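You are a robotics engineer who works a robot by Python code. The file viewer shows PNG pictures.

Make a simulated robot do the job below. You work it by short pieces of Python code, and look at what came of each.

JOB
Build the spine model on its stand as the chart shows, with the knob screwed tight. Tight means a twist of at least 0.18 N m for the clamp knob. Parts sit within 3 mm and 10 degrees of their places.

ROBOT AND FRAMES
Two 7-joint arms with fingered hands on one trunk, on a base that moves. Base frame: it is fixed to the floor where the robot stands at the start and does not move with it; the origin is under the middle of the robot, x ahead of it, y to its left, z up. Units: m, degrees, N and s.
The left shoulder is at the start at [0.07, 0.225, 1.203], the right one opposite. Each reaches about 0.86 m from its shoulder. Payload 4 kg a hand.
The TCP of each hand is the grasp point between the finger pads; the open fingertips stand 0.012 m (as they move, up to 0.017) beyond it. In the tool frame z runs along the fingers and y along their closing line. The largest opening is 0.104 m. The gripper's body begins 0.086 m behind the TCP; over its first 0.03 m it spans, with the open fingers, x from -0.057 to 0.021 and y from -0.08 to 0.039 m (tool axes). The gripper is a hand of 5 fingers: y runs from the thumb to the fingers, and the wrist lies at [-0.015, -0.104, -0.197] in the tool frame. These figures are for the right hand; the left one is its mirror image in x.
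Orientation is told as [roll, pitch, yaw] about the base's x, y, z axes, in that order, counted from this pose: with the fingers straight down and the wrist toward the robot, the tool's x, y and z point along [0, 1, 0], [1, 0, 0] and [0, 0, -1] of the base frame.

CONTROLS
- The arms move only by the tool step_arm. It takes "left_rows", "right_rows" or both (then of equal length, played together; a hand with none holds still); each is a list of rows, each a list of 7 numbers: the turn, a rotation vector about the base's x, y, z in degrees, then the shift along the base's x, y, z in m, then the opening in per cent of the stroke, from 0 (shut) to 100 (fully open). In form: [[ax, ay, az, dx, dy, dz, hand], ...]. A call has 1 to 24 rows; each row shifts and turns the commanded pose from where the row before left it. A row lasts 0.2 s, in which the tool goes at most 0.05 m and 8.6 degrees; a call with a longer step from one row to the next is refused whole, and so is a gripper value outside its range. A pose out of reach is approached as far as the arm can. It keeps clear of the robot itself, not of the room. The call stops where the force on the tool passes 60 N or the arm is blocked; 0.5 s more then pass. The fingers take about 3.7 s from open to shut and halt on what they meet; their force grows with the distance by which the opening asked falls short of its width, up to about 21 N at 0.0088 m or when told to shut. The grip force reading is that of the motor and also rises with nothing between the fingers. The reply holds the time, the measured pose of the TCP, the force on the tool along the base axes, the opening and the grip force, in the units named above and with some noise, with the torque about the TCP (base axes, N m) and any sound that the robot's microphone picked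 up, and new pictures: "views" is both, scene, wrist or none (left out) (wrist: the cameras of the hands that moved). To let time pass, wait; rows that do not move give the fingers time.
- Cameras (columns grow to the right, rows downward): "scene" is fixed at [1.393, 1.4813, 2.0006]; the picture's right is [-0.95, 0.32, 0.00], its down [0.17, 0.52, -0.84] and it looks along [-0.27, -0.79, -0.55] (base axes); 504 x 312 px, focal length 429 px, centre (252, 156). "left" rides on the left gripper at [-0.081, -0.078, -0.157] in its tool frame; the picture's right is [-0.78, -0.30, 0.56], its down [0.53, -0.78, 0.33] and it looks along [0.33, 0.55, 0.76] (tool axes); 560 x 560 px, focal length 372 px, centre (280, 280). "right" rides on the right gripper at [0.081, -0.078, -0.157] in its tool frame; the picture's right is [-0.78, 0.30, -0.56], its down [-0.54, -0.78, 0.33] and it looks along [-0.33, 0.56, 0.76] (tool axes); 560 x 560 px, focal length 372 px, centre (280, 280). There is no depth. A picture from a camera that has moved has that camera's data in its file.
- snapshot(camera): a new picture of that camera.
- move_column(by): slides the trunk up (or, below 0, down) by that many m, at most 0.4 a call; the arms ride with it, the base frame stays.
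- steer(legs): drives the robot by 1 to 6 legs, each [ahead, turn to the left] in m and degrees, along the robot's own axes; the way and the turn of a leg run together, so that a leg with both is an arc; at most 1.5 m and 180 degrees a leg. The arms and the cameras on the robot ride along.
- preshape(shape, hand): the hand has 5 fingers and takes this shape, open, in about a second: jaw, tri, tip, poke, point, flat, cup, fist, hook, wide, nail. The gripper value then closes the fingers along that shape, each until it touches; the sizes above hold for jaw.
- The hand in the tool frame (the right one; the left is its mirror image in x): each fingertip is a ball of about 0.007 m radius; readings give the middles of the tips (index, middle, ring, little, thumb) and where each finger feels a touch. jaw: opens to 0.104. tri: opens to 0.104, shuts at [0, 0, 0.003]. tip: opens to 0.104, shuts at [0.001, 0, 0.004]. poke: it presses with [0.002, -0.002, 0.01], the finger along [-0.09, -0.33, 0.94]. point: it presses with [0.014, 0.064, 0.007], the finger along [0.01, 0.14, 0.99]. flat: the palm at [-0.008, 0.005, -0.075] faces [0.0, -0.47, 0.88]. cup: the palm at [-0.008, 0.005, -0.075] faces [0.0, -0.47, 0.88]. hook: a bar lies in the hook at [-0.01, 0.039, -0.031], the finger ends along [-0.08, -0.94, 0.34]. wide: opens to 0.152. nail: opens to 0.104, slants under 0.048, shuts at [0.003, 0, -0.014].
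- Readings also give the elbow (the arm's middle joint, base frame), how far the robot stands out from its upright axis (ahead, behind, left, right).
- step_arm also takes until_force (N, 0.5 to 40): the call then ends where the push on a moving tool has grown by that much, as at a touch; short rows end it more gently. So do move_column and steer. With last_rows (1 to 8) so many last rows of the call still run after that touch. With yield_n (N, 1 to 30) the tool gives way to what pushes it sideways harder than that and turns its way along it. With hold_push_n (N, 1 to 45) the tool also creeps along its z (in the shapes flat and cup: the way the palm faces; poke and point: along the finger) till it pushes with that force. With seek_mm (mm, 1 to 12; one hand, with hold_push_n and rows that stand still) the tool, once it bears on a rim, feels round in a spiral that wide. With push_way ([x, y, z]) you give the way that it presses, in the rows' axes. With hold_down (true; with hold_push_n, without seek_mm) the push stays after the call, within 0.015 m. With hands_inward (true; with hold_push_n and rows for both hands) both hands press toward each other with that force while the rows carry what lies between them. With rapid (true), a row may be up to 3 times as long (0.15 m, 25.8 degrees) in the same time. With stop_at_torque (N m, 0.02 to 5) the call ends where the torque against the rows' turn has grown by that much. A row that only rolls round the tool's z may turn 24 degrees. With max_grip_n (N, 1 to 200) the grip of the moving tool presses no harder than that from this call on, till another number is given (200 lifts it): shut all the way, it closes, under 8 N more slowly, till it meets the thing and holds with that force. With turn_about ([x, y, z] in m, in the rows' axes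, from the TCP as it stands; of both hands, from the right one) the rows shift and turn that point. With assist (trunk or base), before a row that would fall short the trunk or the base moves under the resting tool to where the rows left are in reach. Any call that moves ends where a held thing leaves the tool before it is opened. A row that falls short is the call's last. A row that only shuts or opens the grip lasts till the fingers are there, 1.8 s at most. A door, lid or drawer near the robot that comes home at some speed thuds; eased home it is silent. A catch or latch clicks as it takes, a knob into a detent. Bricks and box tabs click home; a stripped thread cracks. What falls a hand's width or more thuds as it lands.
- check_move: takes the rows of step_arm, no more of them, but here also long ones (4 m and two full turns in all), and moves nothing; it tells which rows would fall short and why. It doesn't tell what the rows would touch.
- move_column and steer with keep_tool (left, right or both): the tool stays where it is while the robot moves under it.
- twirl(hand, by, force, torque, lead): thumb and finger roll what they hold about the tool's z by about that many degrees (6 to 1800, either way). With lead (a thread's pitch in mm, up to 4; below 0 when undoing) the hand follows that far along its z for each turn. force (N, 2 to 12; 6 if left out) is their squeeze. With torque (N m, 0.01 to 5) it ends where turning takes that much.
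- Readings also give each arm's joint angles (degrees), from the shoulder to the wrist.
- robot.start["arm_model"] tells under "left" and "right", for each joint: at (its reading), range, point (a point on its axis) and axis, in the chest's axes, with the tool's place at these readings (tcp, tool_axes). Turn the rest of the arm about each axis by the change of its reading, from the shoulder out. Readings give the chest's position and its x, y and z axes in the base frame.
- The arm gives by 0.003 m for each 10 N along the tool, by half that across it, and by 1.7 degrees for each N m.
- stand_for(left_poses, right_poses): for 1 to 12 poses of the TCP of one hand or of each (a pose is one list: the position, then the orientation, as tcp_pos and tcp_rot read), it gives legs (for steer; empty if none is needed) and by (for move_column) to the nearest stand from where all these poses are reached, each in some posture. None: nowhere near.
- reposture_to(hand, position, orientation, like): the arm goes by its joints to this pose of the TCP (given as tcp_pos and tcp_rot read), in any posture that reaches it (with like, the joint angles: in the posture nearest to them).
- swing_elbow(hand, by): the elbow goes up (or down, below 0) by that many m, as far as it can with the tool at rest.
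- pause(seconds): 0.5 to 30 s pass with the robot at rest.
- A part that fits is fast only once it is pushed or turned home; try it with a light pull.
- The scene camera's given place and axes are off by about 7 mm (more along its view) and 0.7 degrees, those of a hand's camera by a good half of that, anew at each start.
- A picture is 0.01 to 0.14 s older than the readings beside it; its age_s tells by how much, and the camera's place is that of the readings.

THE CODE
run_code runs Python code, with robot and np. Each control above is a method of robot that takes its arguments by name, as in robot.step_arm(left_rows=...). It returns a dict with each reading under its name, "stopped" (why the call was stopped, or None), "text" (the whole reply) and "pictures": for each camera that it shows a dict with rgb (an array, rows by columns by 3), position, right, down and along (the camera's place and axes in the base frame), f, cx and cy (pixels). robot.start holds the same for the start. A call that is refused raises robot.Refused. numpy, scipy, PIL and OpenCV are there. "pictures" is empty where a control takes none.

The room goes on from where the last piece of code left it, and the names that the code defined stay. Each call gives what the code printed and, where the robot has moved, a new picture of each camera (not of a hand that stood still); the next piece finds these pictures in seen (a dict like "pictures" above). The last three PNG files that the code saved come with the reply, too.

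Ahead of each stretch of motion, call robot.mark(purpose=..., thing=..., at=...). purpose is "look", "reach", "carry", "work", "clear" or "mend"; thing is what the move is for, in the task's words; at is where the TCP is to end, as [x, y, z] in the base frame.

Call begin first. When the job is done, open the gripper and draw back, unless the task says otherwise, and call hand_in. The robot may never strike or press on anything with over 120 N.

Request:
begin()

```text
The code runs in /workdir/runs/start0.
time_s: 0.0
left_tcp_pos: [0.5418, 0.2813, 1.0992]
left_tcp_rot: [-0.1, 0.1, 0.0]
left_force: [0.1, 0.9, -0.2]
left_torque: [0.0, -0.02, 0.03]
left_grip_width: 0.1037
left_gripper_force: 0.0
left_shape: jaw
left_fingertips: [[-0.0053, 0.0583, 0.0033], [0.0111, 0.0591, 0.0041], [0.0271, 0.0596, -0.0001], [0.0429, 0.0569, -0.0193], [-0.0008, -0.0588, 0.0019]]
left_joint angles: [52.2, 38.9, -16.8, 113.2, 44.8, -111.5, 29.3]
left_elbow: [0.288, 0.4266, 1.0591]
right_tcp_pos: [0.5169, -0.218, 1.1144]
right_tcp_rot: [0.0, 0.0, -0.1]
right_force: [0.0, 0.1, 0.5]
right_torque: [0.01, 0.02, 0.0]
right_grip_width: 0.1039
right_gripper_force: 0.1
right_shape: jaw
right_fingertips: [[0.0058, 0.0573, 0.0033], [-0.0111, 0.0588, 0.0035], [-0.0275, 0.0589, 0.0005], [-0.0436, 0.0569, -0.0189], [0.0, -0.059, 0.0015]]
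right_joint angles: [81.5, 53.9, -58.4, 118.9, 64.6, -95.5, 56.6]
right_elbow: [0.28, -0.4807, 1.1828]
trunk travel left (down, up): [-0.698, 0.242]
robot x, y, heading: [0.0037, 0.0027, 0.1]
stands out: [0.618, 0.27, 0.506, 0.557]
chest position: [0.0006, 0.0006, 1.2024]
chest axes: [[1.0, 0.0, -0.0002], [0.0, 1.0, 0.0], [0.0002, 0.0, 1.0]]
at 0 s; pictures: scene, right, left
```

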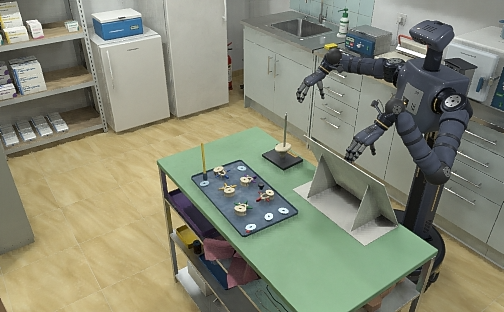

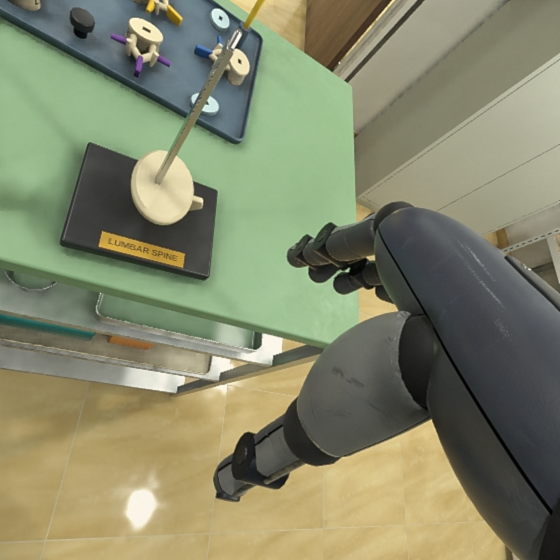

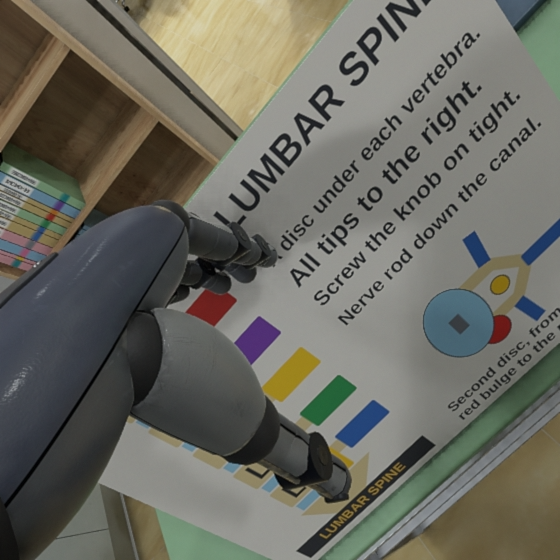

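```python
from PIL import Image
import os, json
S=robot.start
print(S.keys())
for k,v in S['pictures'].items():
    print(k,{a:(b if a!='rgb' else b.shape) for a,b in v.items()})
print(S['arm_model'])
def save(im,name,crop=None,sc=1):
    I=Image.fromarray(np.asarray(im).astype(np.uint8))
    if crop: I=I.crop(crop)
    I=I.resize((int(I.width*sc),int(I.height*sc)),Image.BICUBIC)
    I.save(name)
P=S['pictures']
save(P['scene']['rgb'],'a.png',(150,100,410,260),5)
save(P['right']['rgb'],'b.png',(0,0,300,300),4)
save(P['left']['rgb'],'c.png',None,2)
```

```text
dict_keys(['stopped', 'text', 'time_s', 'left_tcp_pos', 'left_tcp_rot', 'left_force', 'left_torque', 'left_grip_width', 'left_gripper_force', 'left_shape', 'left_fingertips', 'left_joint angles', 'left_elbow', 'right_tcp_pos', 'right_tcp_rot', 'right_force', 'right_torque', 'right_grip_width', 'right_gripper_force', 'right_shape', 'right_fingertips', 'right_joint angles', 'right_elbow', 'trunk travel left (down, up)', 'robot x, y, heading', 'stands out', 'chest position', 'chest axes', 'pictures', 'arm_model'])
scene {'position': array([1.393 , 1.4813, 2.0006]), 'right': array([-0.9481,  0.3181,  0.    ]), 'down': array([ 0.174 ,  0.5187, -0.837 ]), 'along': array([-0.2663, -0.7936, -0.5471]), 'f': 428.6, 'cx': 252.0, 'cy': 156.0, 'age_s': 0.12, 'rgb': (312, 504, 3)}
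right {'position': array([ 0.4399, -0.1373,  1.2722]), 'right': array([ 0.296 , -0.7764,  0.5564]), 'down': array([-0.7769, -0.5346, -0.3327]), 'along': array([ 0.5558, -0.3338, -0.7614]), 'f': 371.8, 'cx': 280.0, 'cy': 280.0, 'age_s': 0.136, 'rgb': (560, 560, 3)}
left {'position': array([0.4635, 0.1975, 1.2562]), 'right': array([-0.2968, -0.7757, -0.5569]), 'down': array([-0.7768,  0.5353, -0.3316]), 'along': array([ 0.5553,  0.3343, -0.7614]), 'f': 371.8, 'cx': 280.0, 'cy': 280.0, 'age_s': 0.127, 'rgb': (560, 560, 3)}
{'left': {'at': [52.18, 38.88, -16.82, 113.25, 44.81, -111.49, 29.29], 'range': [[-66.0, 170.0], [-23.0, 147.0], [-147.0, 147.0], [2.0, 144.0], [-164.0, 164.0], [-115.0, 115.0], [-172.0, 172.0]], 'point': [[0.0698, 0.155, 0.0001], [0.0698, 0.225, 0.0001], [0.1307, 0.2871, -0.0472], [0.2874, 0.4276, -0.1445], [0.3469, 0.3923, -0.0707], [0.4372, 0.2964, 0.0939], [0.4702, 0.2964, 0.05]], 'axis': [[0.0, -1.0, 0.0], [0.613, 0.0, 0.7901], [-0.6151, -0.6277, 0.4772], [0.2974, -0.7452, -0.5969], [-0.4282, 0.4547, -0.781], [-0.3903, -0.8725, -0.2939], [-0.6014, -0.0001, 0.7989]], 'slides': [False, False, False, False, False, False, False], 'tcp': [0.5415, 0.2814, -0.1034], 'tool_axes': [[-0.0006, 1.0, -0.0004], [1.0, 0.0006, -0.0005], [-0.0005, -0.0004, -1.0]]}, 'right': {'at': [81.53, 53.86, -58.4, 118.95, 64.55, -95.55, 56.59], 'range': [[-66.0, 170.0], [-23.0, 147.0], [-147.0, 147.0], [2.0, 144.0], [-164.0, 164.0], [-115.0, 115.0], [-172.0, 172.0]], 'point': [[0.0698, -0.155, 0.0001], [0.0698, -0.225, 0.0001], [0.1275, -0.305, -0.0085], [0.2775, -0.4814, -0.0202], [0.3327, -0.4083, 0.0227], [0.4129, -0.2333, 0.1084], [0.446, -0.2333, 0.0645]], 'axis': [[0.0, -1.0, 0.0], [-0.1472, 0.0, -0.9891], [0.5834, -0.8075, -0.0868], [-0.2931, -0.309, 0.9048], [0.3805, 0.8305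, 0.4069], [0.6661, -0.5513, 0.5024], [0.6018, -0.0007, -0.7986]], 'slides': [False, False, False, False, False, False, False], 'tcp': [0.5174, -0.2184, -0.0888], 'tool_axes': [[0.0012, 1.0, 0.0], [1.0, -0.0012, 0.0], [0.0, 0.0, -1.0]]}}
at 0 s; pictures: a.png, b.png, c.png
```

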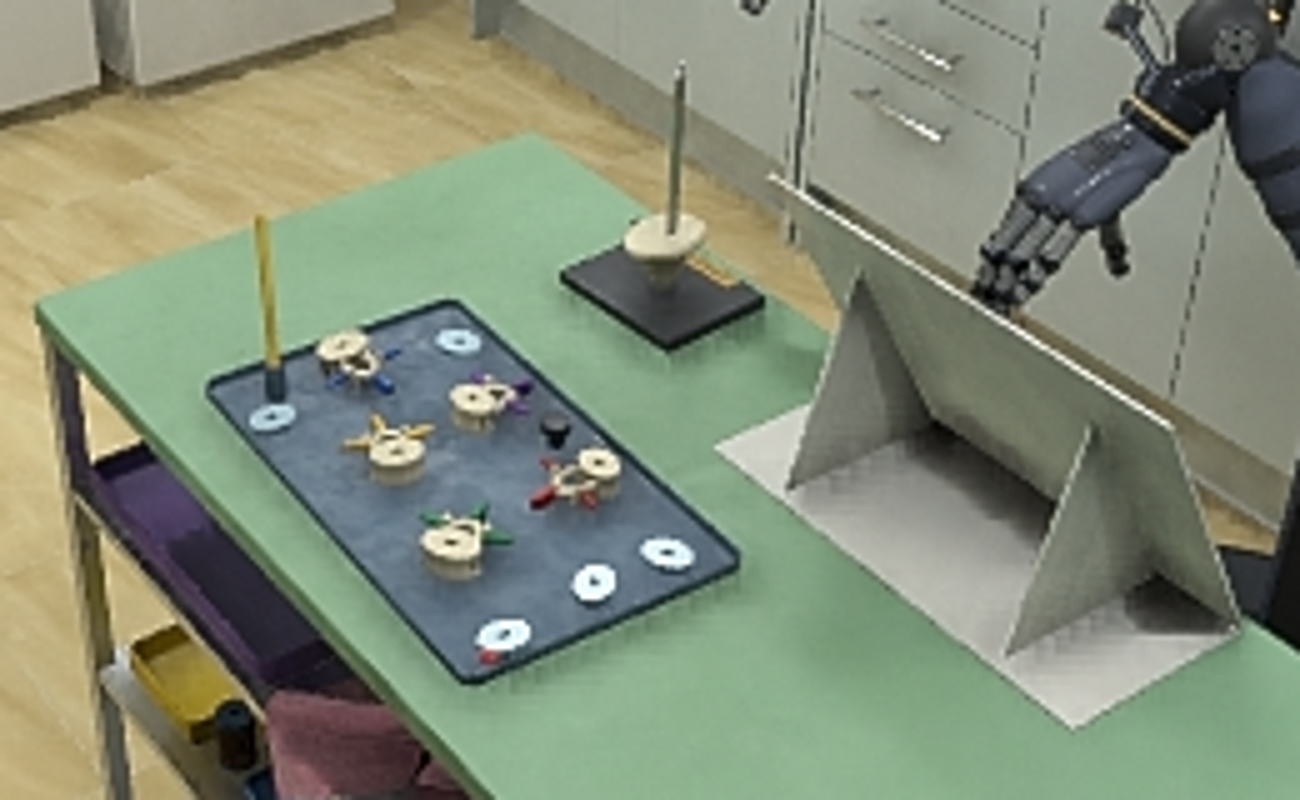

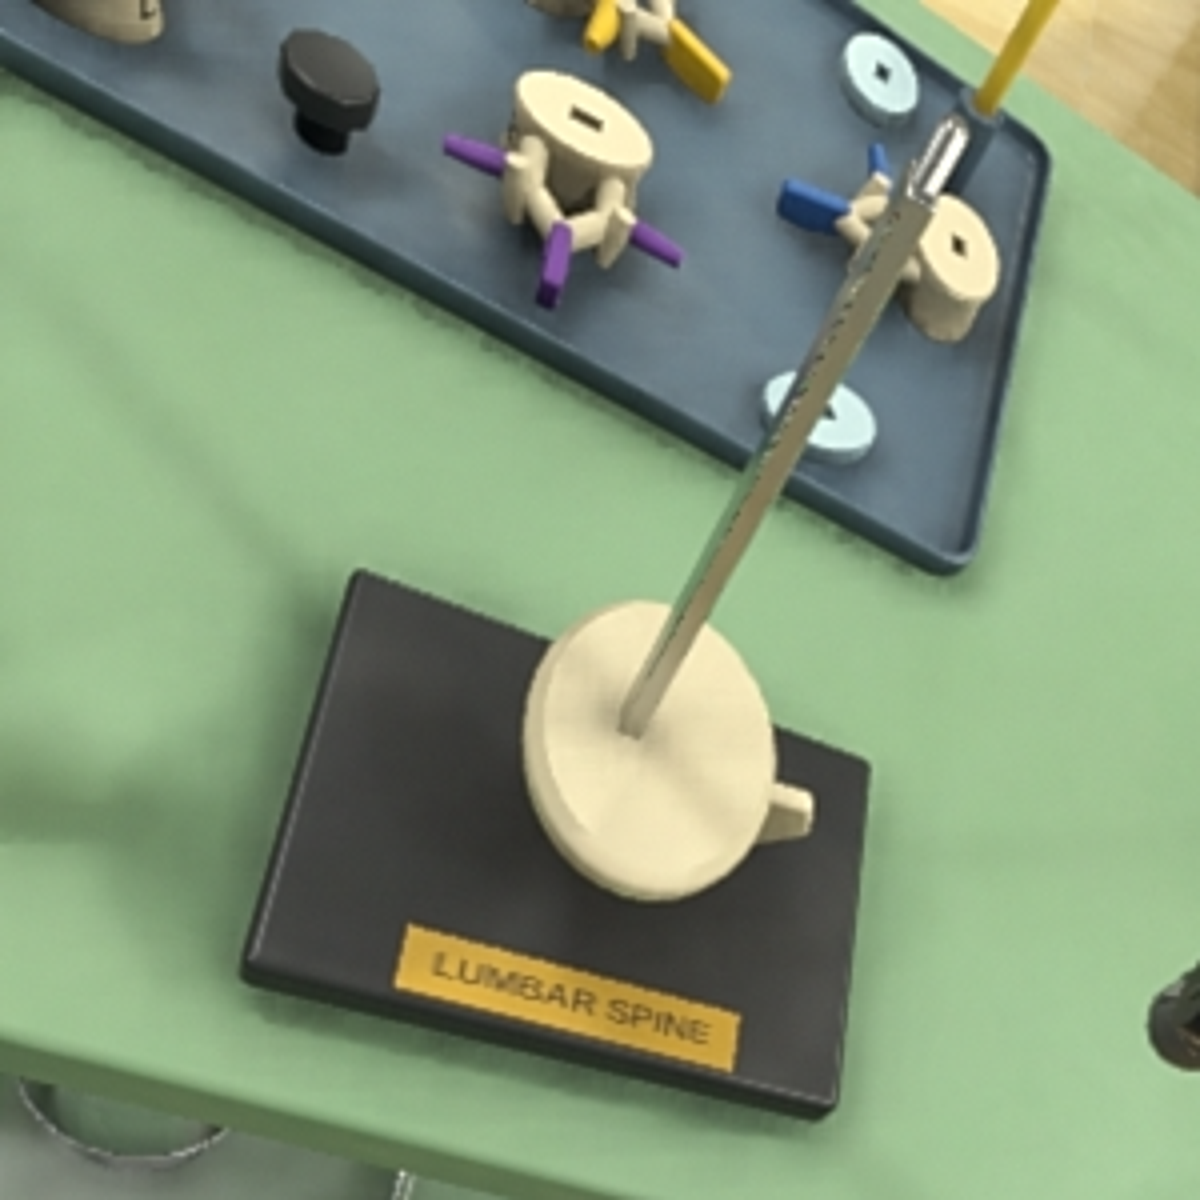

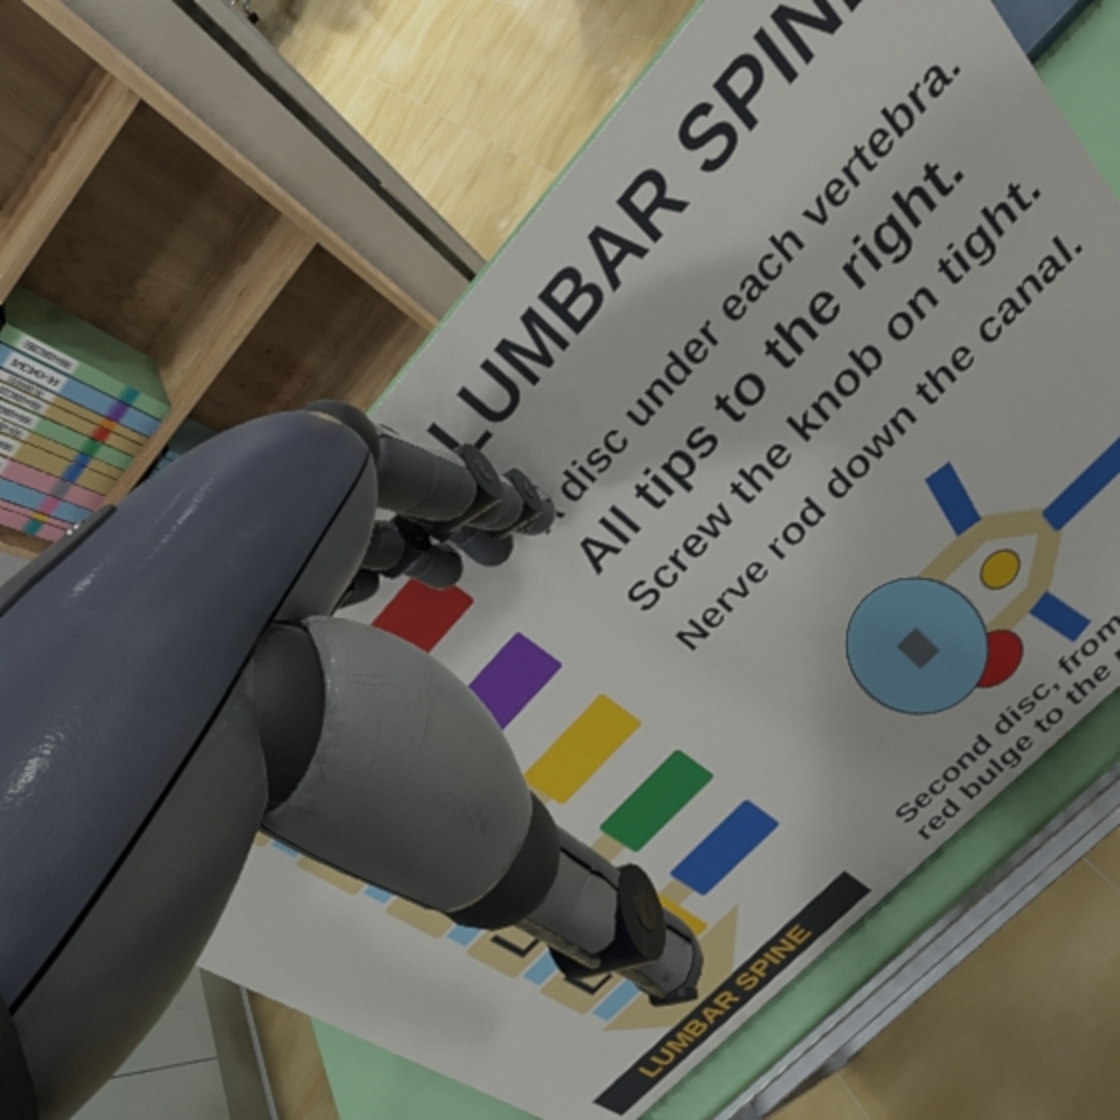

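```python
from scipy.spatial.transform import Rotation as Rot
import cv2
np.set_printoptions(precision=4,suppress=True,linewidth=160)
def ray(p,u,v):
    d=np.array(p['along'])+np.array(p['right'])*(u-p['cx'])/p['f']+np.array(p['down'])*(v-p['cy'])/p['f']
    return np.array(p['position'],float),d/np.linalg.norm(d)
def onz(p,u,v,z):
    o,d=ray(p,u,v); return o+d*(z-o[2])/d[2]
def proj(p,X):
    X=np.asarray(X,float)-p['position']
    z=X@p['along']
    return np.stack([p['cx']+p['f']*(X@p['right'])/z,p['cy']+p['f']*(X@p['down'])/z],-1)
def tri(obs):
    A=np.zeros((3,3));b=np.zeros(3);rs=[]
    for p,u,v in obs:
        o,d=ray(p,u,v);M=np.eye(3)-np.outer(d,d);A+=M;b+=M@o;rs.append((o,M))
    X=np.linalg.solve(A,b)
    return X,[float(np.linalg.norm(M@(X-o))) for o,M in rs]
sc=P['scene'];r0=P['right'];l0=P['left']
def A(u,v): return (sc,150+u/5,100+v/5)
def B(u,v): return (r0,u/4,v/4)
for n,a,b in [('rodtop',(682,62),(958,122)),('rodbase',(673,232),(632,728)),('purple',(474,398),(587,118)),('blue',(340,347),(958,245)),('disc near',(458,341),(822,410)),('disc far',(272,416),(882,72)),('knob',(555,420),(330,72)),('base FL',(668,342),(358,572)),('base FR',(560,273),(870,765)),('base NL',(765,295),(245,965)),('traycorner',(452,300),(960,570))]:
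    print(n,*tri([A(*a),B(*b)]))
```

```text
rodtop [ 0.7021 -0.1052  1.1151] [0.0073122264463602715, 0.0073122264463601665]
rodbase [ 0.7006 -0.1095  0.929 ] [0.0052319739837965165, 0.0052319739837961895]
purple [0.9427 0.025  0.8855] [0.0062284768554076485, 0.006228476855407582]
blue [ 1.0338 -0.0928  0.8851] [0.008118532054409437, 0.008118532054409197]
disc near [ 0.9222 -0.0898  0.8676] [0.007261465271245752, 0.0072614652712454045]
disc far [ 1.1134 -0.0258  0.8724] [0.00741075765947461, 0.0074107576594748285]
knob [0.884  0.0793 0.883 ] [0.003049773952864183, 0.0030497739528640142]
base FL [ 0.7382 -0.0209  0.8674] [0.0041515751899493525, 0.004151575189949437]
base FR [ 0.7931 -0.1716  0.8664] [0.00806351504122423, 0.008063515041223976]
base NL [ 0.6173 -0.0669  0.8637] [0.0020818319716527736, 0.0020818319716530025]
traycorner [ 0.9051 -0.1633  0.8639] [0.0074673526594753745, 0.007467352659475253]
at 0 s; pictures: none, as the robot has not moved
```

```python
def ortho(p,z,x0,x1,y0,y1,res=0.001,grid=0.1,yaw=0,org=(0,0)):
    # image: up=+x, left=+y
    xs=np.arange(x1,x0,-res);ys=np.arange(y1,y0,-res)
    Y,X=np.meshgrid(ys,xs)
    c,s=np.cos(np.radians(yaw)),np.sin(np.radians(yaw))
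    W=np.stack([org[0]+c*X-s*Y,org[1]+s*X+c*Y,np.full_like(X,z)],-1)
    uv=proj(p,W).astype(np.float32)-0.5
    im=cv2.remap(np.ascontiguousarray(p['rgb']).astype(np.uint8),uv[...,0],uv[...,1],cv2.INTER_CUBIC)
    if grid:
        for gx in np.arange(np.ceil(x0/grid)*grid,x1,grid):
            r=int(round((x1-gx)/res));im[min(r,len(im)-1),::3]=(255,0,0);cv2.putText(im,'%.3f'%gx,(2,r-2),0,0.4,(255,255,0),1)
        for gy in np.arange(np.ceil(y0/grid)*grid,y1,grid):
            r=int(round((y1-gy)/res));im[::3,min(r,im.shape[1]-1)]=(255,0,0);cv2.putText(im,'%.3f'%gy,(r+2,12),0,0.4,(255,255,0),1)
    return im
save(ortho(sc,0.85,0.2,1.4,-0.5,1.0,0.00125),'a.png')
save(ortho(r0,0.85,0.2,1.4,-0.5,1.0,0.00125),'b.png')
save(sc['rgb'],'c.png',(300,0,504,312),4)
```

```text
at 0 s; pictures: a.png, b.png, c.png
```

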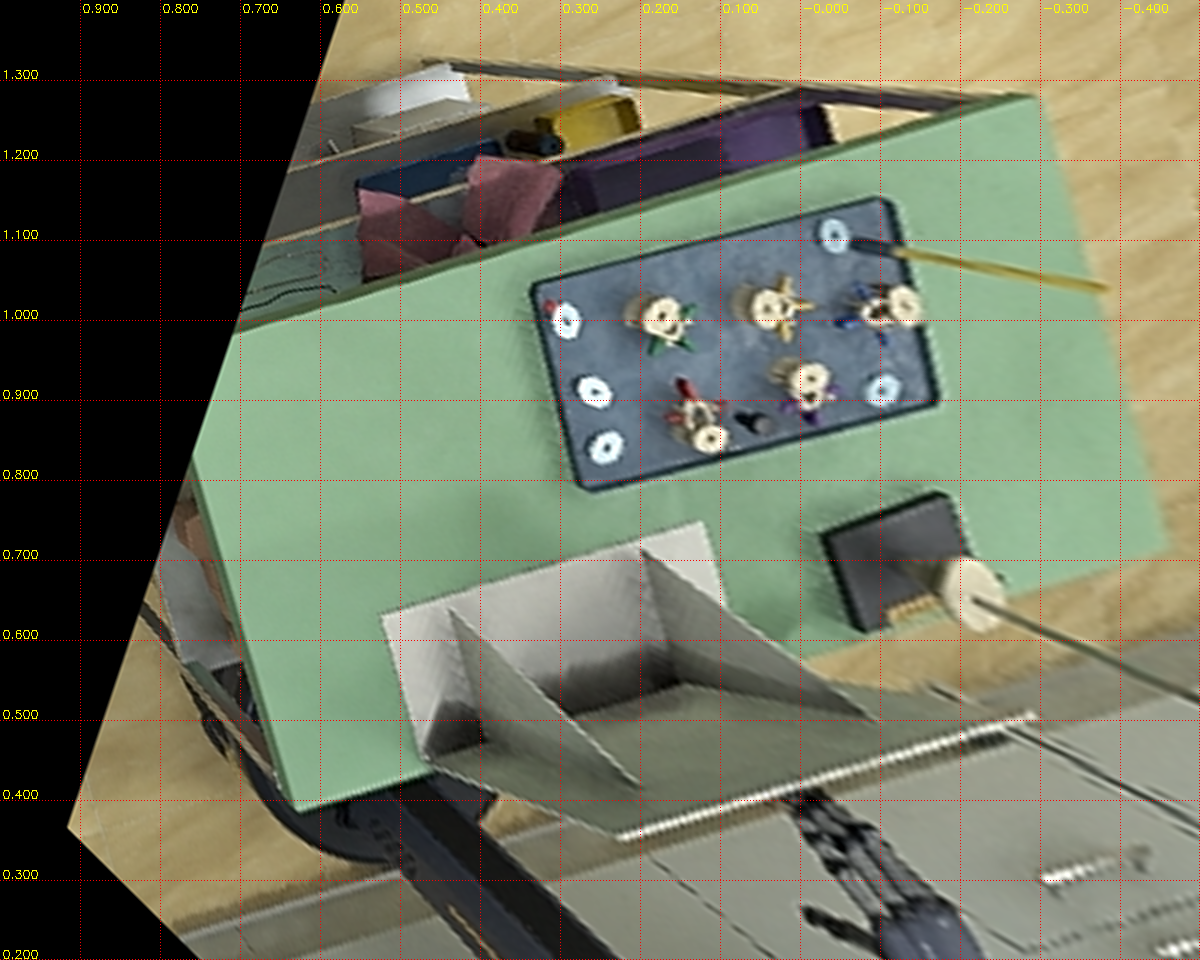

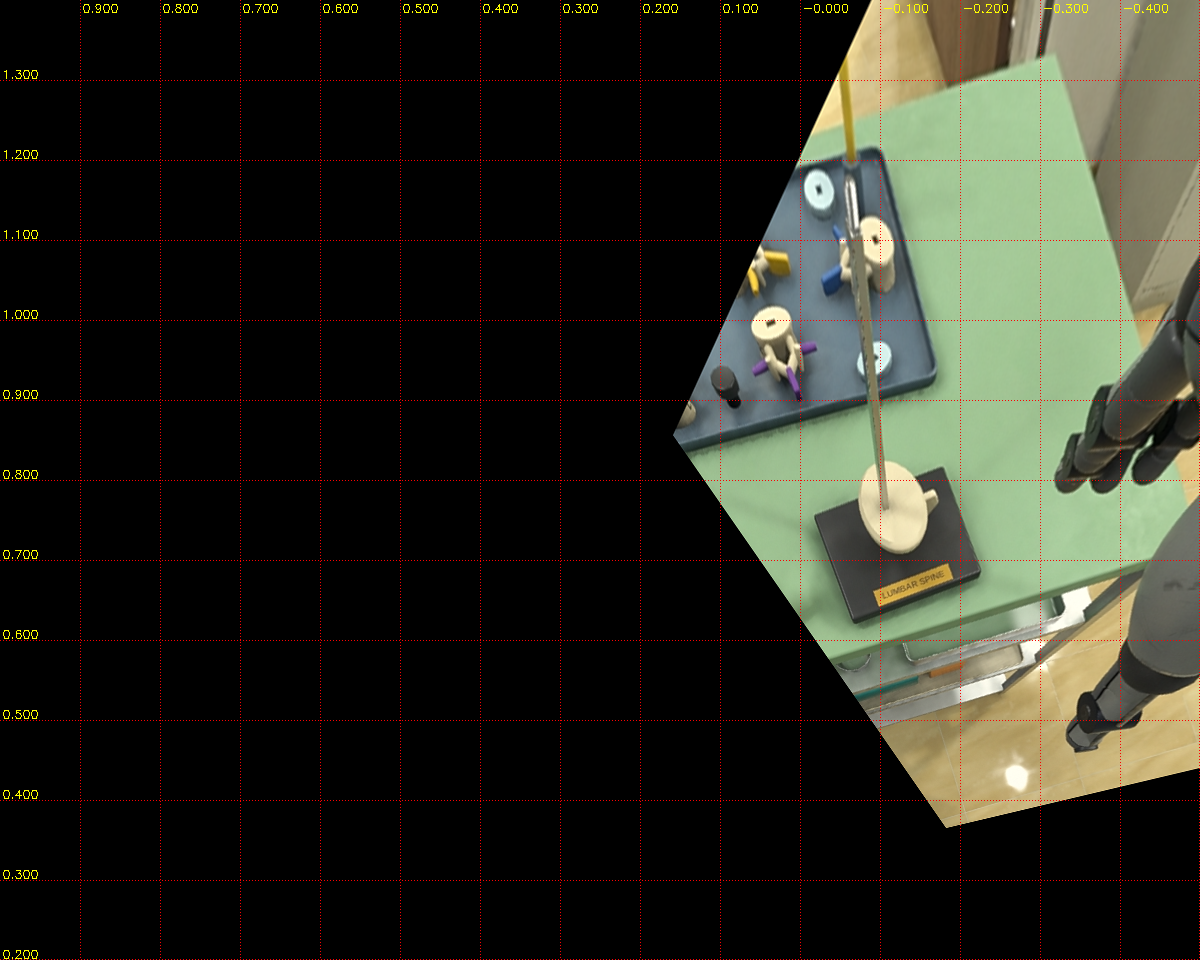

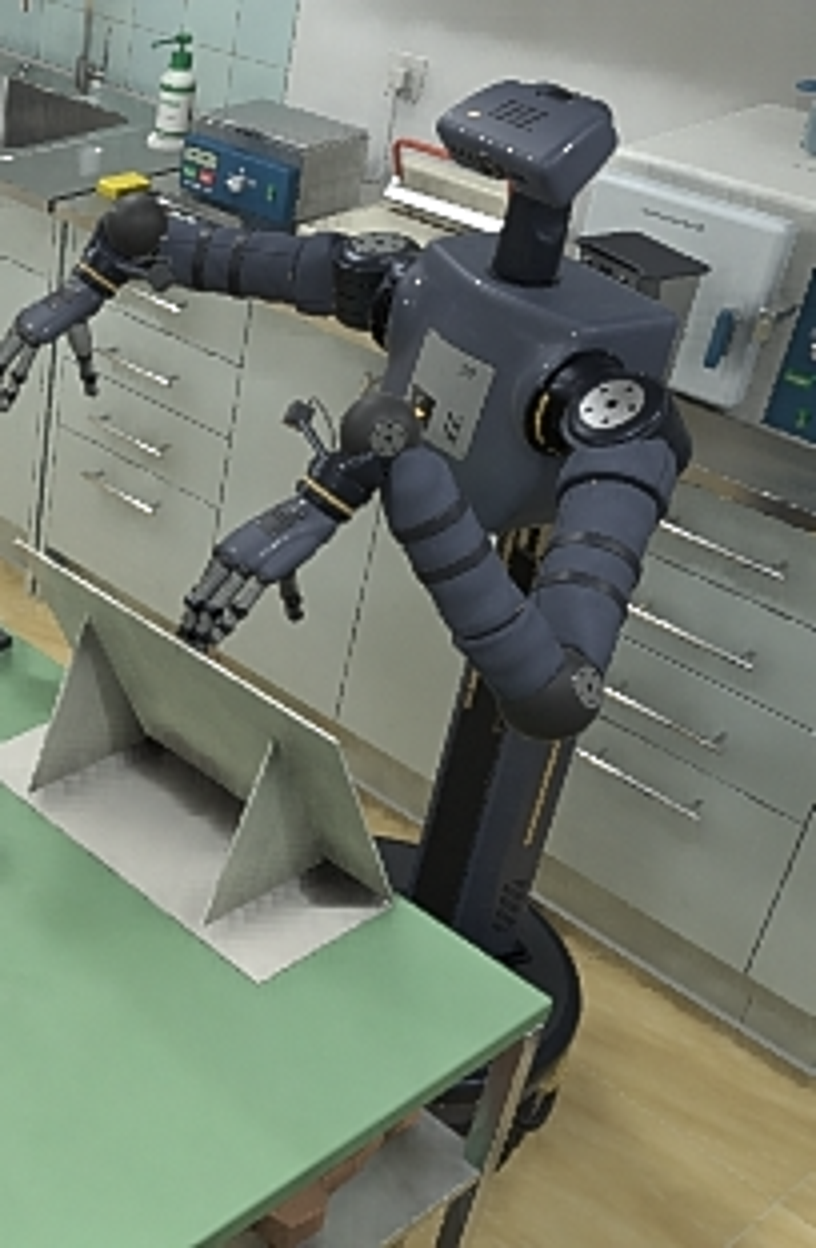

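```python
R0=np.array([[0,1,0],[1,0,0],[0,0,-1.]]).T
def rpy2R(rpy): return Rot.from_euler('xyz',rpy,degrees=True).as_matrix()@R0
def R2rpy(R): return Rot.from_matrix(R@R0.T).as_euler('xyz',degrees=True)
rows=[[0,-1.2,-1.0,-0.02,0.008,0.002,100]]*10
r=robot.check_move(left_rows=rows)
print(r)
# chart corners
print(onz(sc,150+1240/5,100+628/5,0.853))
for z in (1.04,1.06,1.08,1.10,1.12):
    print(z,onz(sc,150+1170/5,100+428/5,z),onz(sc,150+770/5,100+175/5,z),onz(l0,186,205,z),onz(l0,350,2,z))
```

```text
{'stopped': None, 'text': 'every row is in reach\nleft fingertips at the last pose, as now bent (base frame): [[0.397, 0.346, 1.128], [0.401, 0.362, 1.128], [0.404, 0.379, 1.132], [0.4, 0.394, 1.15], [0.285, 0.372, 1.105]]', 'every row is in reach': '', 'left fingertips at the last pose, as now bent (base frame)': [[0.397, 0.346, 1.128], [0.401, 0.362, 1.128], [0.404, 0.379, 1.132], [0.4, 0.394, 1.15], [0.285, 0.372, 1.105]], 'pictures': {}}
[0.4504 0.4715 0.853 ]
1.04 [0.5255 0.4335 1.04  ] [ 0.653 -0.     1.04 ] [0.7708 0.3624 1.04  ] [0.8412 0.1234 1.04  ]
1.06 [0.5436 0.4553 1.06  ] [0.6684 0.0308 1.06  ] [0.7424 0.3472 1.06  ] [0.8063 0.1302 1.06  ]
1.08 [0.5616 0.4771 1.08  ] [0.6838 0.0617 1.08  ] [0.7139 0.3319 1.08  ] [0.7713 0.1371 1.08  ]
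1.1 [0.5797 0.499  1.1   ] [0.6992 0.0925 1.1   ] [0.6855 0.3167 1.1   ] [0.7364 0.1439 1.1   ]
1.12 [0.5977 0.5208 1.12  ] [0.7147 0.1234 1.12  ] [0.6571 0.3014 1.12  ] [0.7015 0.1508 1.12  ]
at 0 s; pictures: scene
```

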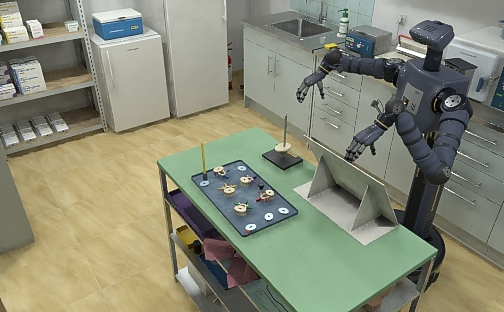

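```python
robot.mark(purpose="look",thing="the chart",at=[0.342,0.361,1.119])
r=robot.step_arm(left_rows=rows,views="wrist")
print(r['text'])
l1=r['pictures']['left']
# rectify chart
def rect(p,O,ex,ey,w,h,res):
    a=np.arange(0,w,res);b=np.arange(0,h,res);Aa,Bb=np.meshgrid(a,b)
    W=O+Aa[...,None]*ex+Bb[...,None]*ey
    uv=proj(p,W).astype(np.float32)-0.5
    return cv2.remap(np.ascontiguousarray(p['rgb']).astype(np.uint8),uv[...,0],uv[...,1],cv2.INTER_CUBIC)
TL=np.array([0.593,0.515,1.115]);TR=np.array([0.711,0.116,1.115]);BL=np.array([0.4504,0.4715,0.853])
ex=(TR-TL)/np.linalg.norm(TR-TL);ey=(BL-TL);ey-=ex*(ey@ex);ey/=np.linalg.norm(ey)
save(rect(l1,TL-0.03*ex-0.03*ey,ex,ey,0.48,0.36,0.0004),'a.png')
```

```text
time_s: 2.6
left_tcp_pos: [0.3428, 0.3631, 1.1202]
left_tcp_rot: [0.7, -11.9, -10.3]
left_force: [0.4, 0.4, -0.2]
left_torque: [-0.01, 0.03, -0.01]
left_grip_width: 0.1037
left_gripper_force: 0.1
left_shape: jaw
left_fingertips: [[-0.0053, 0.0583, 0.0033], [0.0111, 0.0591, 0.0041], [0.0271, 0.0596, -0.0001], [0.0429, 0.0569, -0.0193], [-0.0008, -0.0588, 0.0019]]
left_joint angles: [-1.5, 55.6, 53.2, 143.8, 81.9, -102.8, 18.9]
left_elbow: [0.0781, 0.5078, 1.0314]
right_tcp_pos: [0.5192, -0.2182, 1.1129]
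right_tcp_rot: [0.0, 0.1, -0.1]
right_force: [0.7, 0.0, 0.4]
right_torque: [0.01, 0.03, -0.01]
right_grip_width: 0.1039
right_gripper_force: 0.1
right_shape: jaw
right_fingertips: [[0.0058, 0.0573, 0.0033], [-0.0111, 0.0588, 0.0035], [-0.0275, 0.0589, 0.0005], [-0.0436, 0.0569, -0.0189], [0.0, -0.059, 0.0015]]
right_joint angles: [81.5, 53.8, -58.4, 118.9, 64.5, -95.5, 56.6]
right_elbow: [0.28, -0.4807, 1.1828]
left joints allow a turn about the tool's z of: [130.0, 0.0]
trunk travel left (down, up): [-0.698, 0.242]
robot x, y, heading: [0.0037, 0.0027, 0.1]
stands out: [0.594, 0.27, 0.581, 0.557]
chest position: [0.001, 0.0005, 1.2024]
chest axes: [[1.0, 0.0, -0.0006], [0.0, 1.0, 0.0001], [0.0006, -0.0001, 1.0]]
at 3 s; pictures: scene, left, a.png
```

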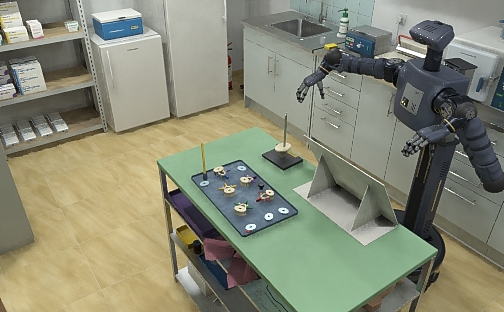

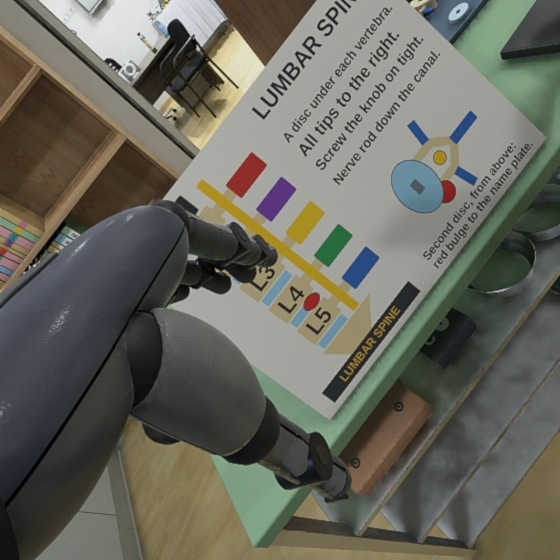

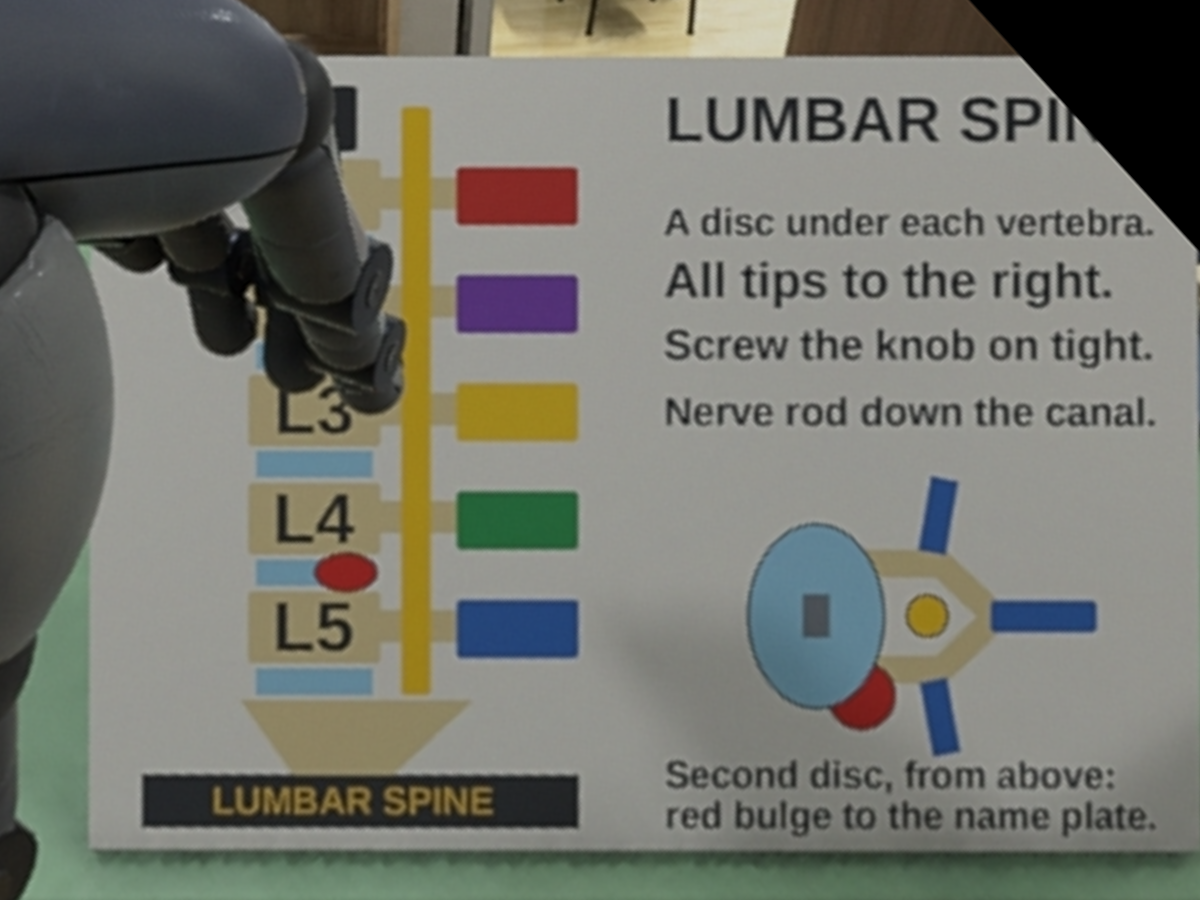

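```python
AM=S['arm_model']
def mk(h):
    m=AM[h];return dict(at=np.radians(m['at']),rng=np.radians(m['range']),pt=np.array(m['point']),ax=np.array([np.array(a)/np.linalg.norm(a) for a in m['axis']]),tcp=np.array(m['tcp']),R=np.array(m['tool_axes']).T)
ARM={h:mk(h) for h in('left','right')}
def rod_(a,t):
    K=np.array([[0,-a[2],a[1]],[a[2],0,-a[0]],[-a[1],a[0],0]]);return np.eye(3)+np.sin(t)*K+(1-np.cos(t))*K@K
def fk(h,q):
    m=ARM[h];R=np.eye(3);t=np.zeros(3);pts=[];axs=[]
    for i in range(7):
        pts.append(R@m['pt'][i]+t);axs.append(R@m['ax'][i])
        Ri=rod_(m['ax'][i],q[i]-m['at'][i]);ti=m['pt'][i]-Ri@m['pt'][i]
        t=R@ti+t;R=R@Ri
    return R@m['tcp']+t,R@m['R'],np.array(pts),np.array(axs)
p,R,pts,axs=fk('left',np.radians(r['left_joint angles']));print(p+r['chest position'],R2rpy(R),pts+r['chest position'])
p,R,pts,axs=fk('right',np.zeros(7));print(p,R,pts,axs,sep='\n')
def avg(cam,n=6):
    ps=[robot.snapshot(camera=cam)['pictures'][cam] for _ in range(n)]
    p=dict(ps[0]);p['rgb']=np.mean([q['rgb'].astype(float) for q in ps],0)
    for k in('position','right','down','along'): p[k]=np.mean([q[k] for q in ps],0)
    p['sd']=np.std([q['position'] for q in ps],0)
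    return p
s=robot.snapshot(camera='right');print(s.keys(),s['text'])
sca=avg('scene');r0a=avg('right');print(r0a['position'],r0a['sd'])
save(ortho(sca,0.865,0.78,1.12,-0.46,0.06,0.0004,0.05,yaw=16.8),'a.png')
save(r0a['rgb'],'b.png',(140,0,280,200),6)
save(l1['rgb'],'c.png',(400,0,560,80),7)
```

```text
[0.343  0.3632 1.1205] [  0.8233 -11.9391 -10.1183] [[0.0708 0.1555 1.2025]
 [0.0708 0.2255 1.2025]
 [0.0693 0.3072 1.1465]
 [0.0782 0.5068 1.029 ]
 [0.1252 0.4844 1.1157]
 [0.2044 0.4003 1.2921]
 [0.2453 0.3936 1.256 ]]
[ 0.0348 -0.21   -0.8601]
[[ 0.0001  0.7987 -0.6017]
 [ 1.     -0.0001  0.0001]
 [ 0.     -0.6017 -0.7987]]
[[ 0.0698 -0.155   0.0001]
 [ 0.0698 -0.225   0.0001]
 [ 0.0698 -0.2251 -0.0989]
 [ 0.0899 -0.225  -0.3299]
 [ 0.07   -0.225  -0.429 ]
 [ 0.07   -0.225  -0.6398]
 [ 0.07   -0.225  -0.6947]]
[[ 0.     -1.      0.    ]
 [-1.      0.     -0.0001]
 [ 0.0001  0.0001 -1.    ]
 [ 0.0001 -1.     -0.0001]
 [ 0.      0.0001 -1.    ]
 [ 0.     -1.     -0.0001]
 [ 0.0002  0.0001 -1.    ]]
dict_keys(['stopped', 'text', 'taken', 'pictures']) taken
[ 0.4398 -0.1377  1.2719] [0. 0. 0.]
at 3 s; pictures: a.png, b.png, c.png
```

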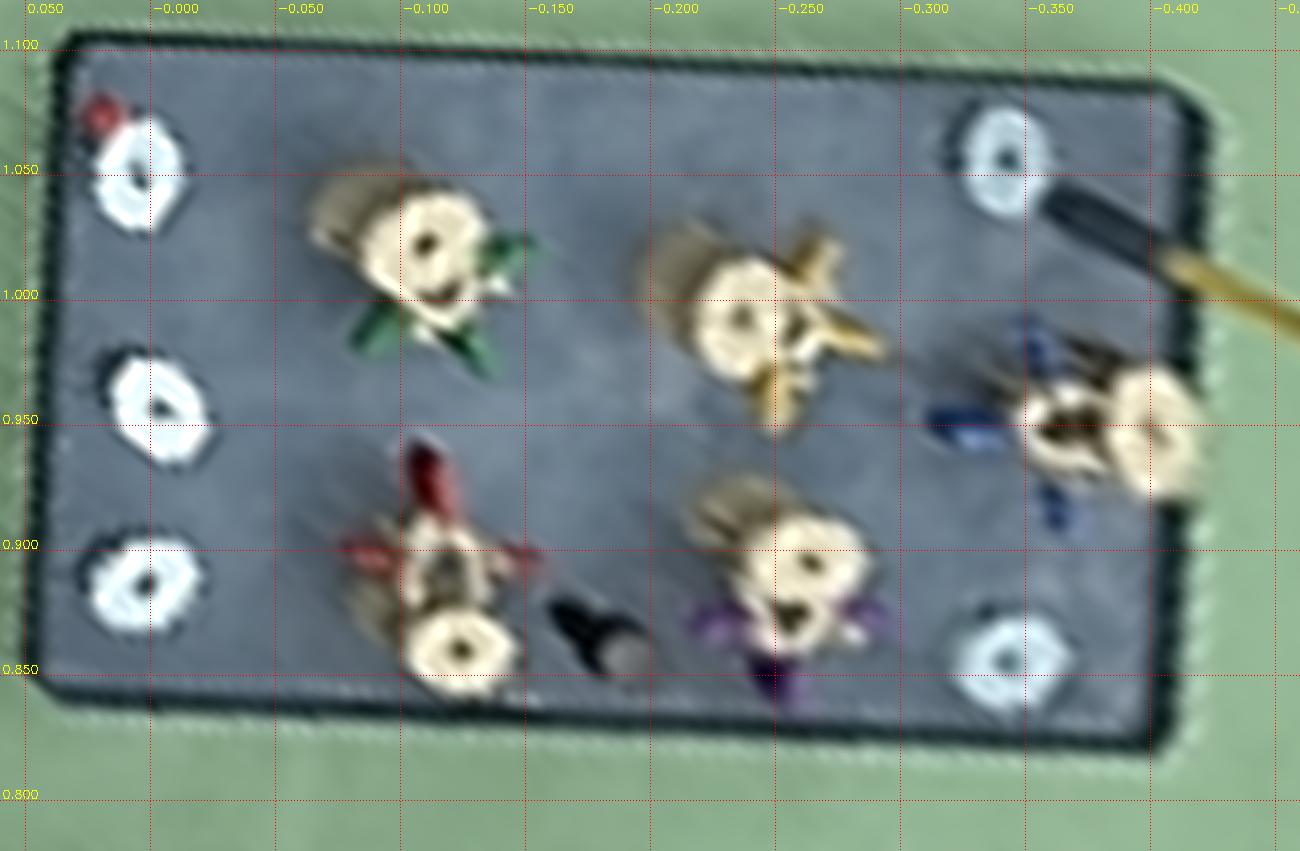

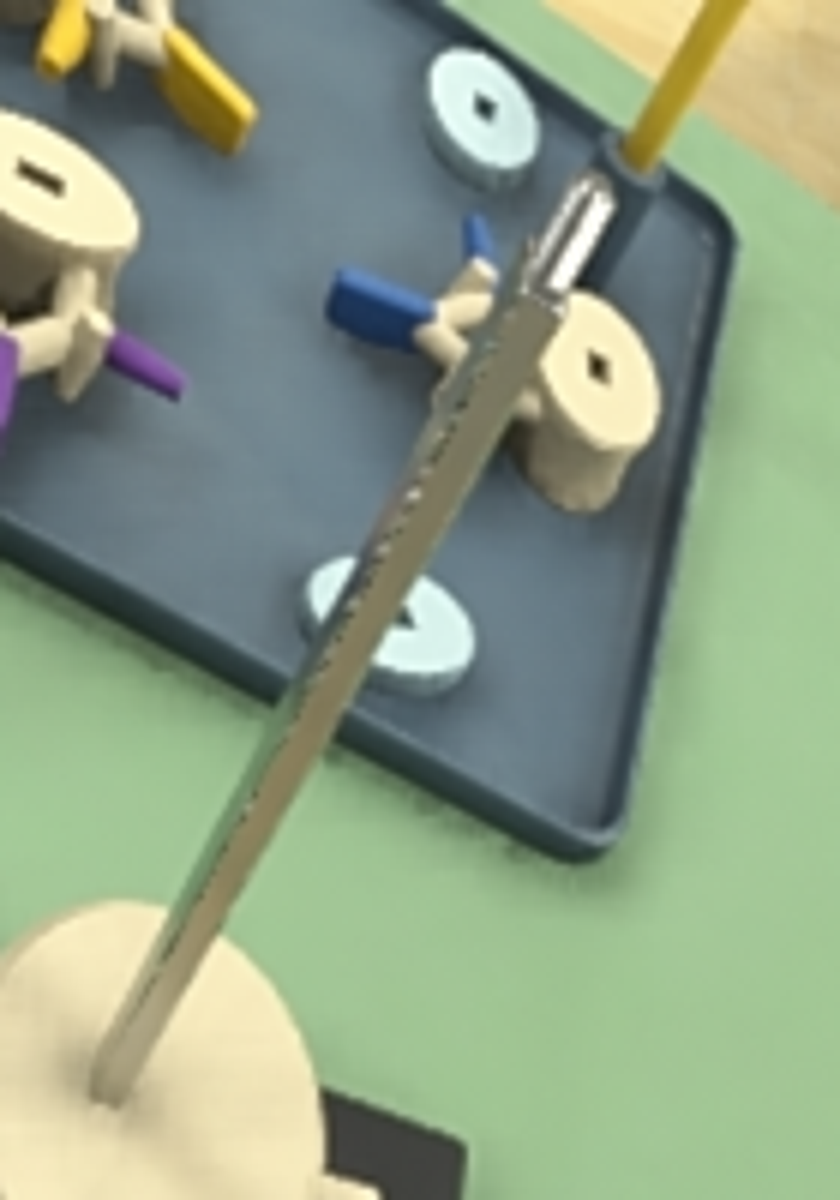

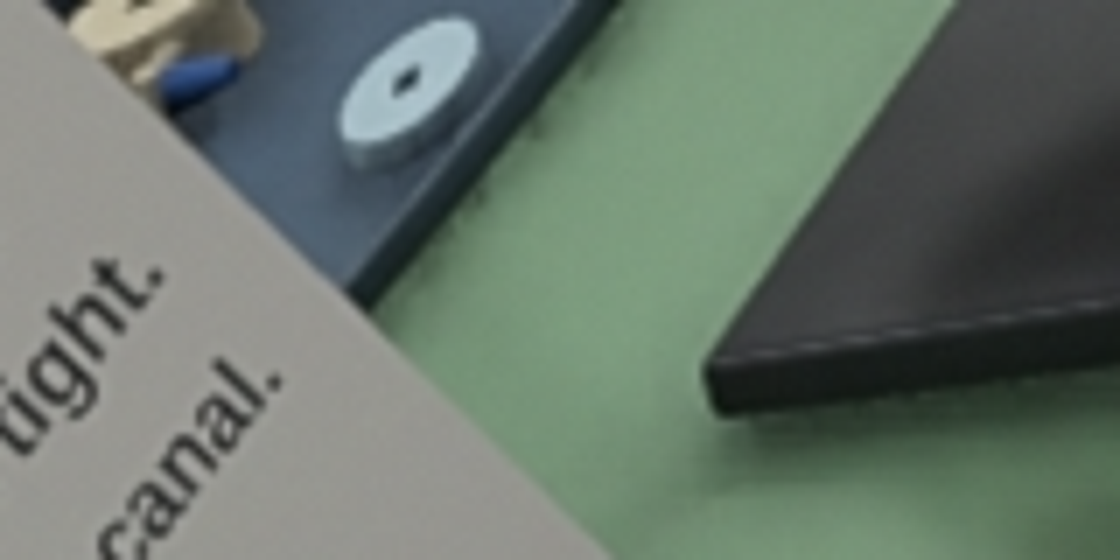

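```python
def Rx(a): return Rot.from_euler('x',a,degrees=True).as_matrix()
def Ry(a): return Rot.from_euler('y',a,degrees=True).as_matrix()
def Rz(a): return Rot.from_euler('z',a,degrees=True).as_matrix()
RT0={h:fk(h,np.zeros(7))[1] for h in ARM}
print(fk('left',np.zeros(7))[3],RT0['left'])
WT={'right':np.array([-0.015,-0.1044,-0.197]),'left':np.array([0.015,-0.1044,-0.197])}
SG={h:np.array([fk(h,np.zeros(7))[3][i][k] for i,k in enumerate([1,0,2,1,2,1,2])]).round() for h in ARM}
print(SG)
def toolR(az,tilt,h='right',pitch=0):
    # az: azimuth of tool y (thumb->fingers); tilt: lean about y so that index side is up
    return Rz(az)@Ry(pitch)@Rx(tilt if h=='right' else -tilt)@R0
L1=np.hypot(.02,.33);L2=np.hypot(.02,.31);OFF=np.arctan(.02/.33)+np.arctan(.02/.31)
SW=np.radians(np.arange(-20,161,10.))
def ik(h,p,R,base,sw=SW):
    # base=(x,y,heading,zchest)
    Rb=Rz(base[2]);c=np.array([base[0],base[1],base[3]])
    p=Rb.T@(p-c);R=Rb.T@R;sg=SG[h];side=-1 if h=='right' else 1
    Sx=np.array([.0698,side*.225,0]);W=p+R@WT[h];d=W-Sx;D=np.linalg.norm(d)
    cs=(D*D-L1*L1-L2*L2)/(2*L1*L2)
    if abs(cs)>1: return None
    q4=np.arccos(cs)+OFF
    R4=rod_([0,-1,0],q4);e=np.array([.02,0,-.33]);dl=e+R4@np.array([-.02,0,-.31]);dl/=np.linalg.norm(dl)
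    el=e-dl*(e@dl);el/=np.linalg.norm(el);Fl=np.stack([dl,el,np.cross(dl,el)],1)
    n=d/D;dn=np.array([0,0,-1.]);dn=dn-n*(dn@n);dn/=np.linalg.norm(dn);out=np.cross(n,dn)*side
    ew=np.cos(sw)[:,None]*dn+np.sin(sw)[:,None]*out
    Fw=np.stack([np.broadcast_to(n,ew.shape),ew,np.cross(n,ew)],2)
    R3=Fw@Fl.T
    a1=np.arctan2(R3[:,0,2],R3[:,2,2]);a2=-np.arcsin(np.clip(R3[:,1,2],-1,1));a3=np.arctan2(R3[:,1,0],R3[:,1,1])
    Rw=np.transpose(R3@R4,(0,2,1))@(R@RT0[h].T)
    b=np.arccos(np.clip(Rw[:,2,2],-1,1));a=np.arctan2(Rw[:,1,2],Rw[:,0,2]);cc=np.arctan2(Rw[:,2,1],-Rw[:,2,0])
    q=np.degrees(np.stack([a1,a2,a3,np.full_like(a1,-q4),a,b,cc],1))*sg
    E=Sx+R3@e
    return q,Rb@Sx+c,E@Rb.T+c,Rb@W+c
o=ik('right',np.array(S['right_tcp_pos']),rpy2R(S['right_tcp_rot']),(0,0,0,1.2024));print(np.c_[np.degrees(SW),o[0],o[2]][7:12])
o=ik('left',np.array(S['left_tcp_pos']),rpy2R(S['left_tcp_rot']),(0,0,0,1.2024));print(np.c_[np.degrees(SW),o[0],o[2]][4:9])
print(onz(sc,150+260/5,100+215/5,1.03),onz(sc,150+260/5,100+215/5,1.06),onz(sc,150+275/5,100+398/5,0.86))
```

```text
[[ 0.     -1.      0.    ]
 [ 1.      0.      0.0002]
 [-0.0003  0.      1.    ]
 [ 0.0001 -1.      0.    ]
 [-0.0002  0.      1.    ]
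 [-0.     -1.     -0.    ]
 [-0.0001 -0.0001  1.    ]] [[ 0.0001  0.7987 -0.6018]
 [ 1.     -0.      0.    ]
 [ 0.     -0.6018 -0.7987]]
{'left': array([-1.,  1.,  1., -1.,  1., -1.,  1.]), 'right': array([-1., -1., -1., -1., -1., -1., -1.])}
[[  50.       62.694    41.0065  -32.3765  119.0056   52.0015 -111.9576   46.43      0.3051   -0.4334    1.0999]
 [  60.       69.8256   47.6392  -42.8627  119.0056   58.3439 -104.6895   51.7493    0.293    -0.4597    1.136 ]
 [  70.       79.7884   53.0918  -56.0436  119.0056   63.8283  -96.9412   56.101     0.2799   -0.4789    1.1759]
 [  80.       92.8995   56.7564  -72.2863  119.0056   68.6741  -88.8404   59.6656    0.2661   -0.4906    1.2184]
 [  90.      108.2704   57.9998  -90.7474  119.0056   73.0682  -80.4798   62.5749    0.252    -0.4943    1.2623]]
[[  20.       49.087    24.5822   -4.5676  113.1133   29.5417 -120.8248   15.6419    0.3101    0.3608    1.0205]
 [  30.       50.3382   32.6025  -11.044   113.1133   38.5485 -116.0171   23.7168    0.2979    0.3996    1.0388]
 [  40.       52.9001   40.4324  -18.4483  113.1133   46.4081 -110.2211   30.5884    0.2849    0.4342    1.0635]
 [  50.       57.2921   47.8928  -27.3916  113.1133   53.251  -103.6655   36.3656    0.2713    0.4637    1.0941]
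 [  60.       64.358    54.686   -38.7938  113.1133   59.256   -96.5339   41.1992    0.2577    0.487     1.1295]]
[ 1.0935 -0.0934  1.03  ] [ 1.1028 -0.0448  1.06  ] [ 1.0993 -0.0568  0.86  ]
at 3 s; pictures: none, as the robot has not moved
```

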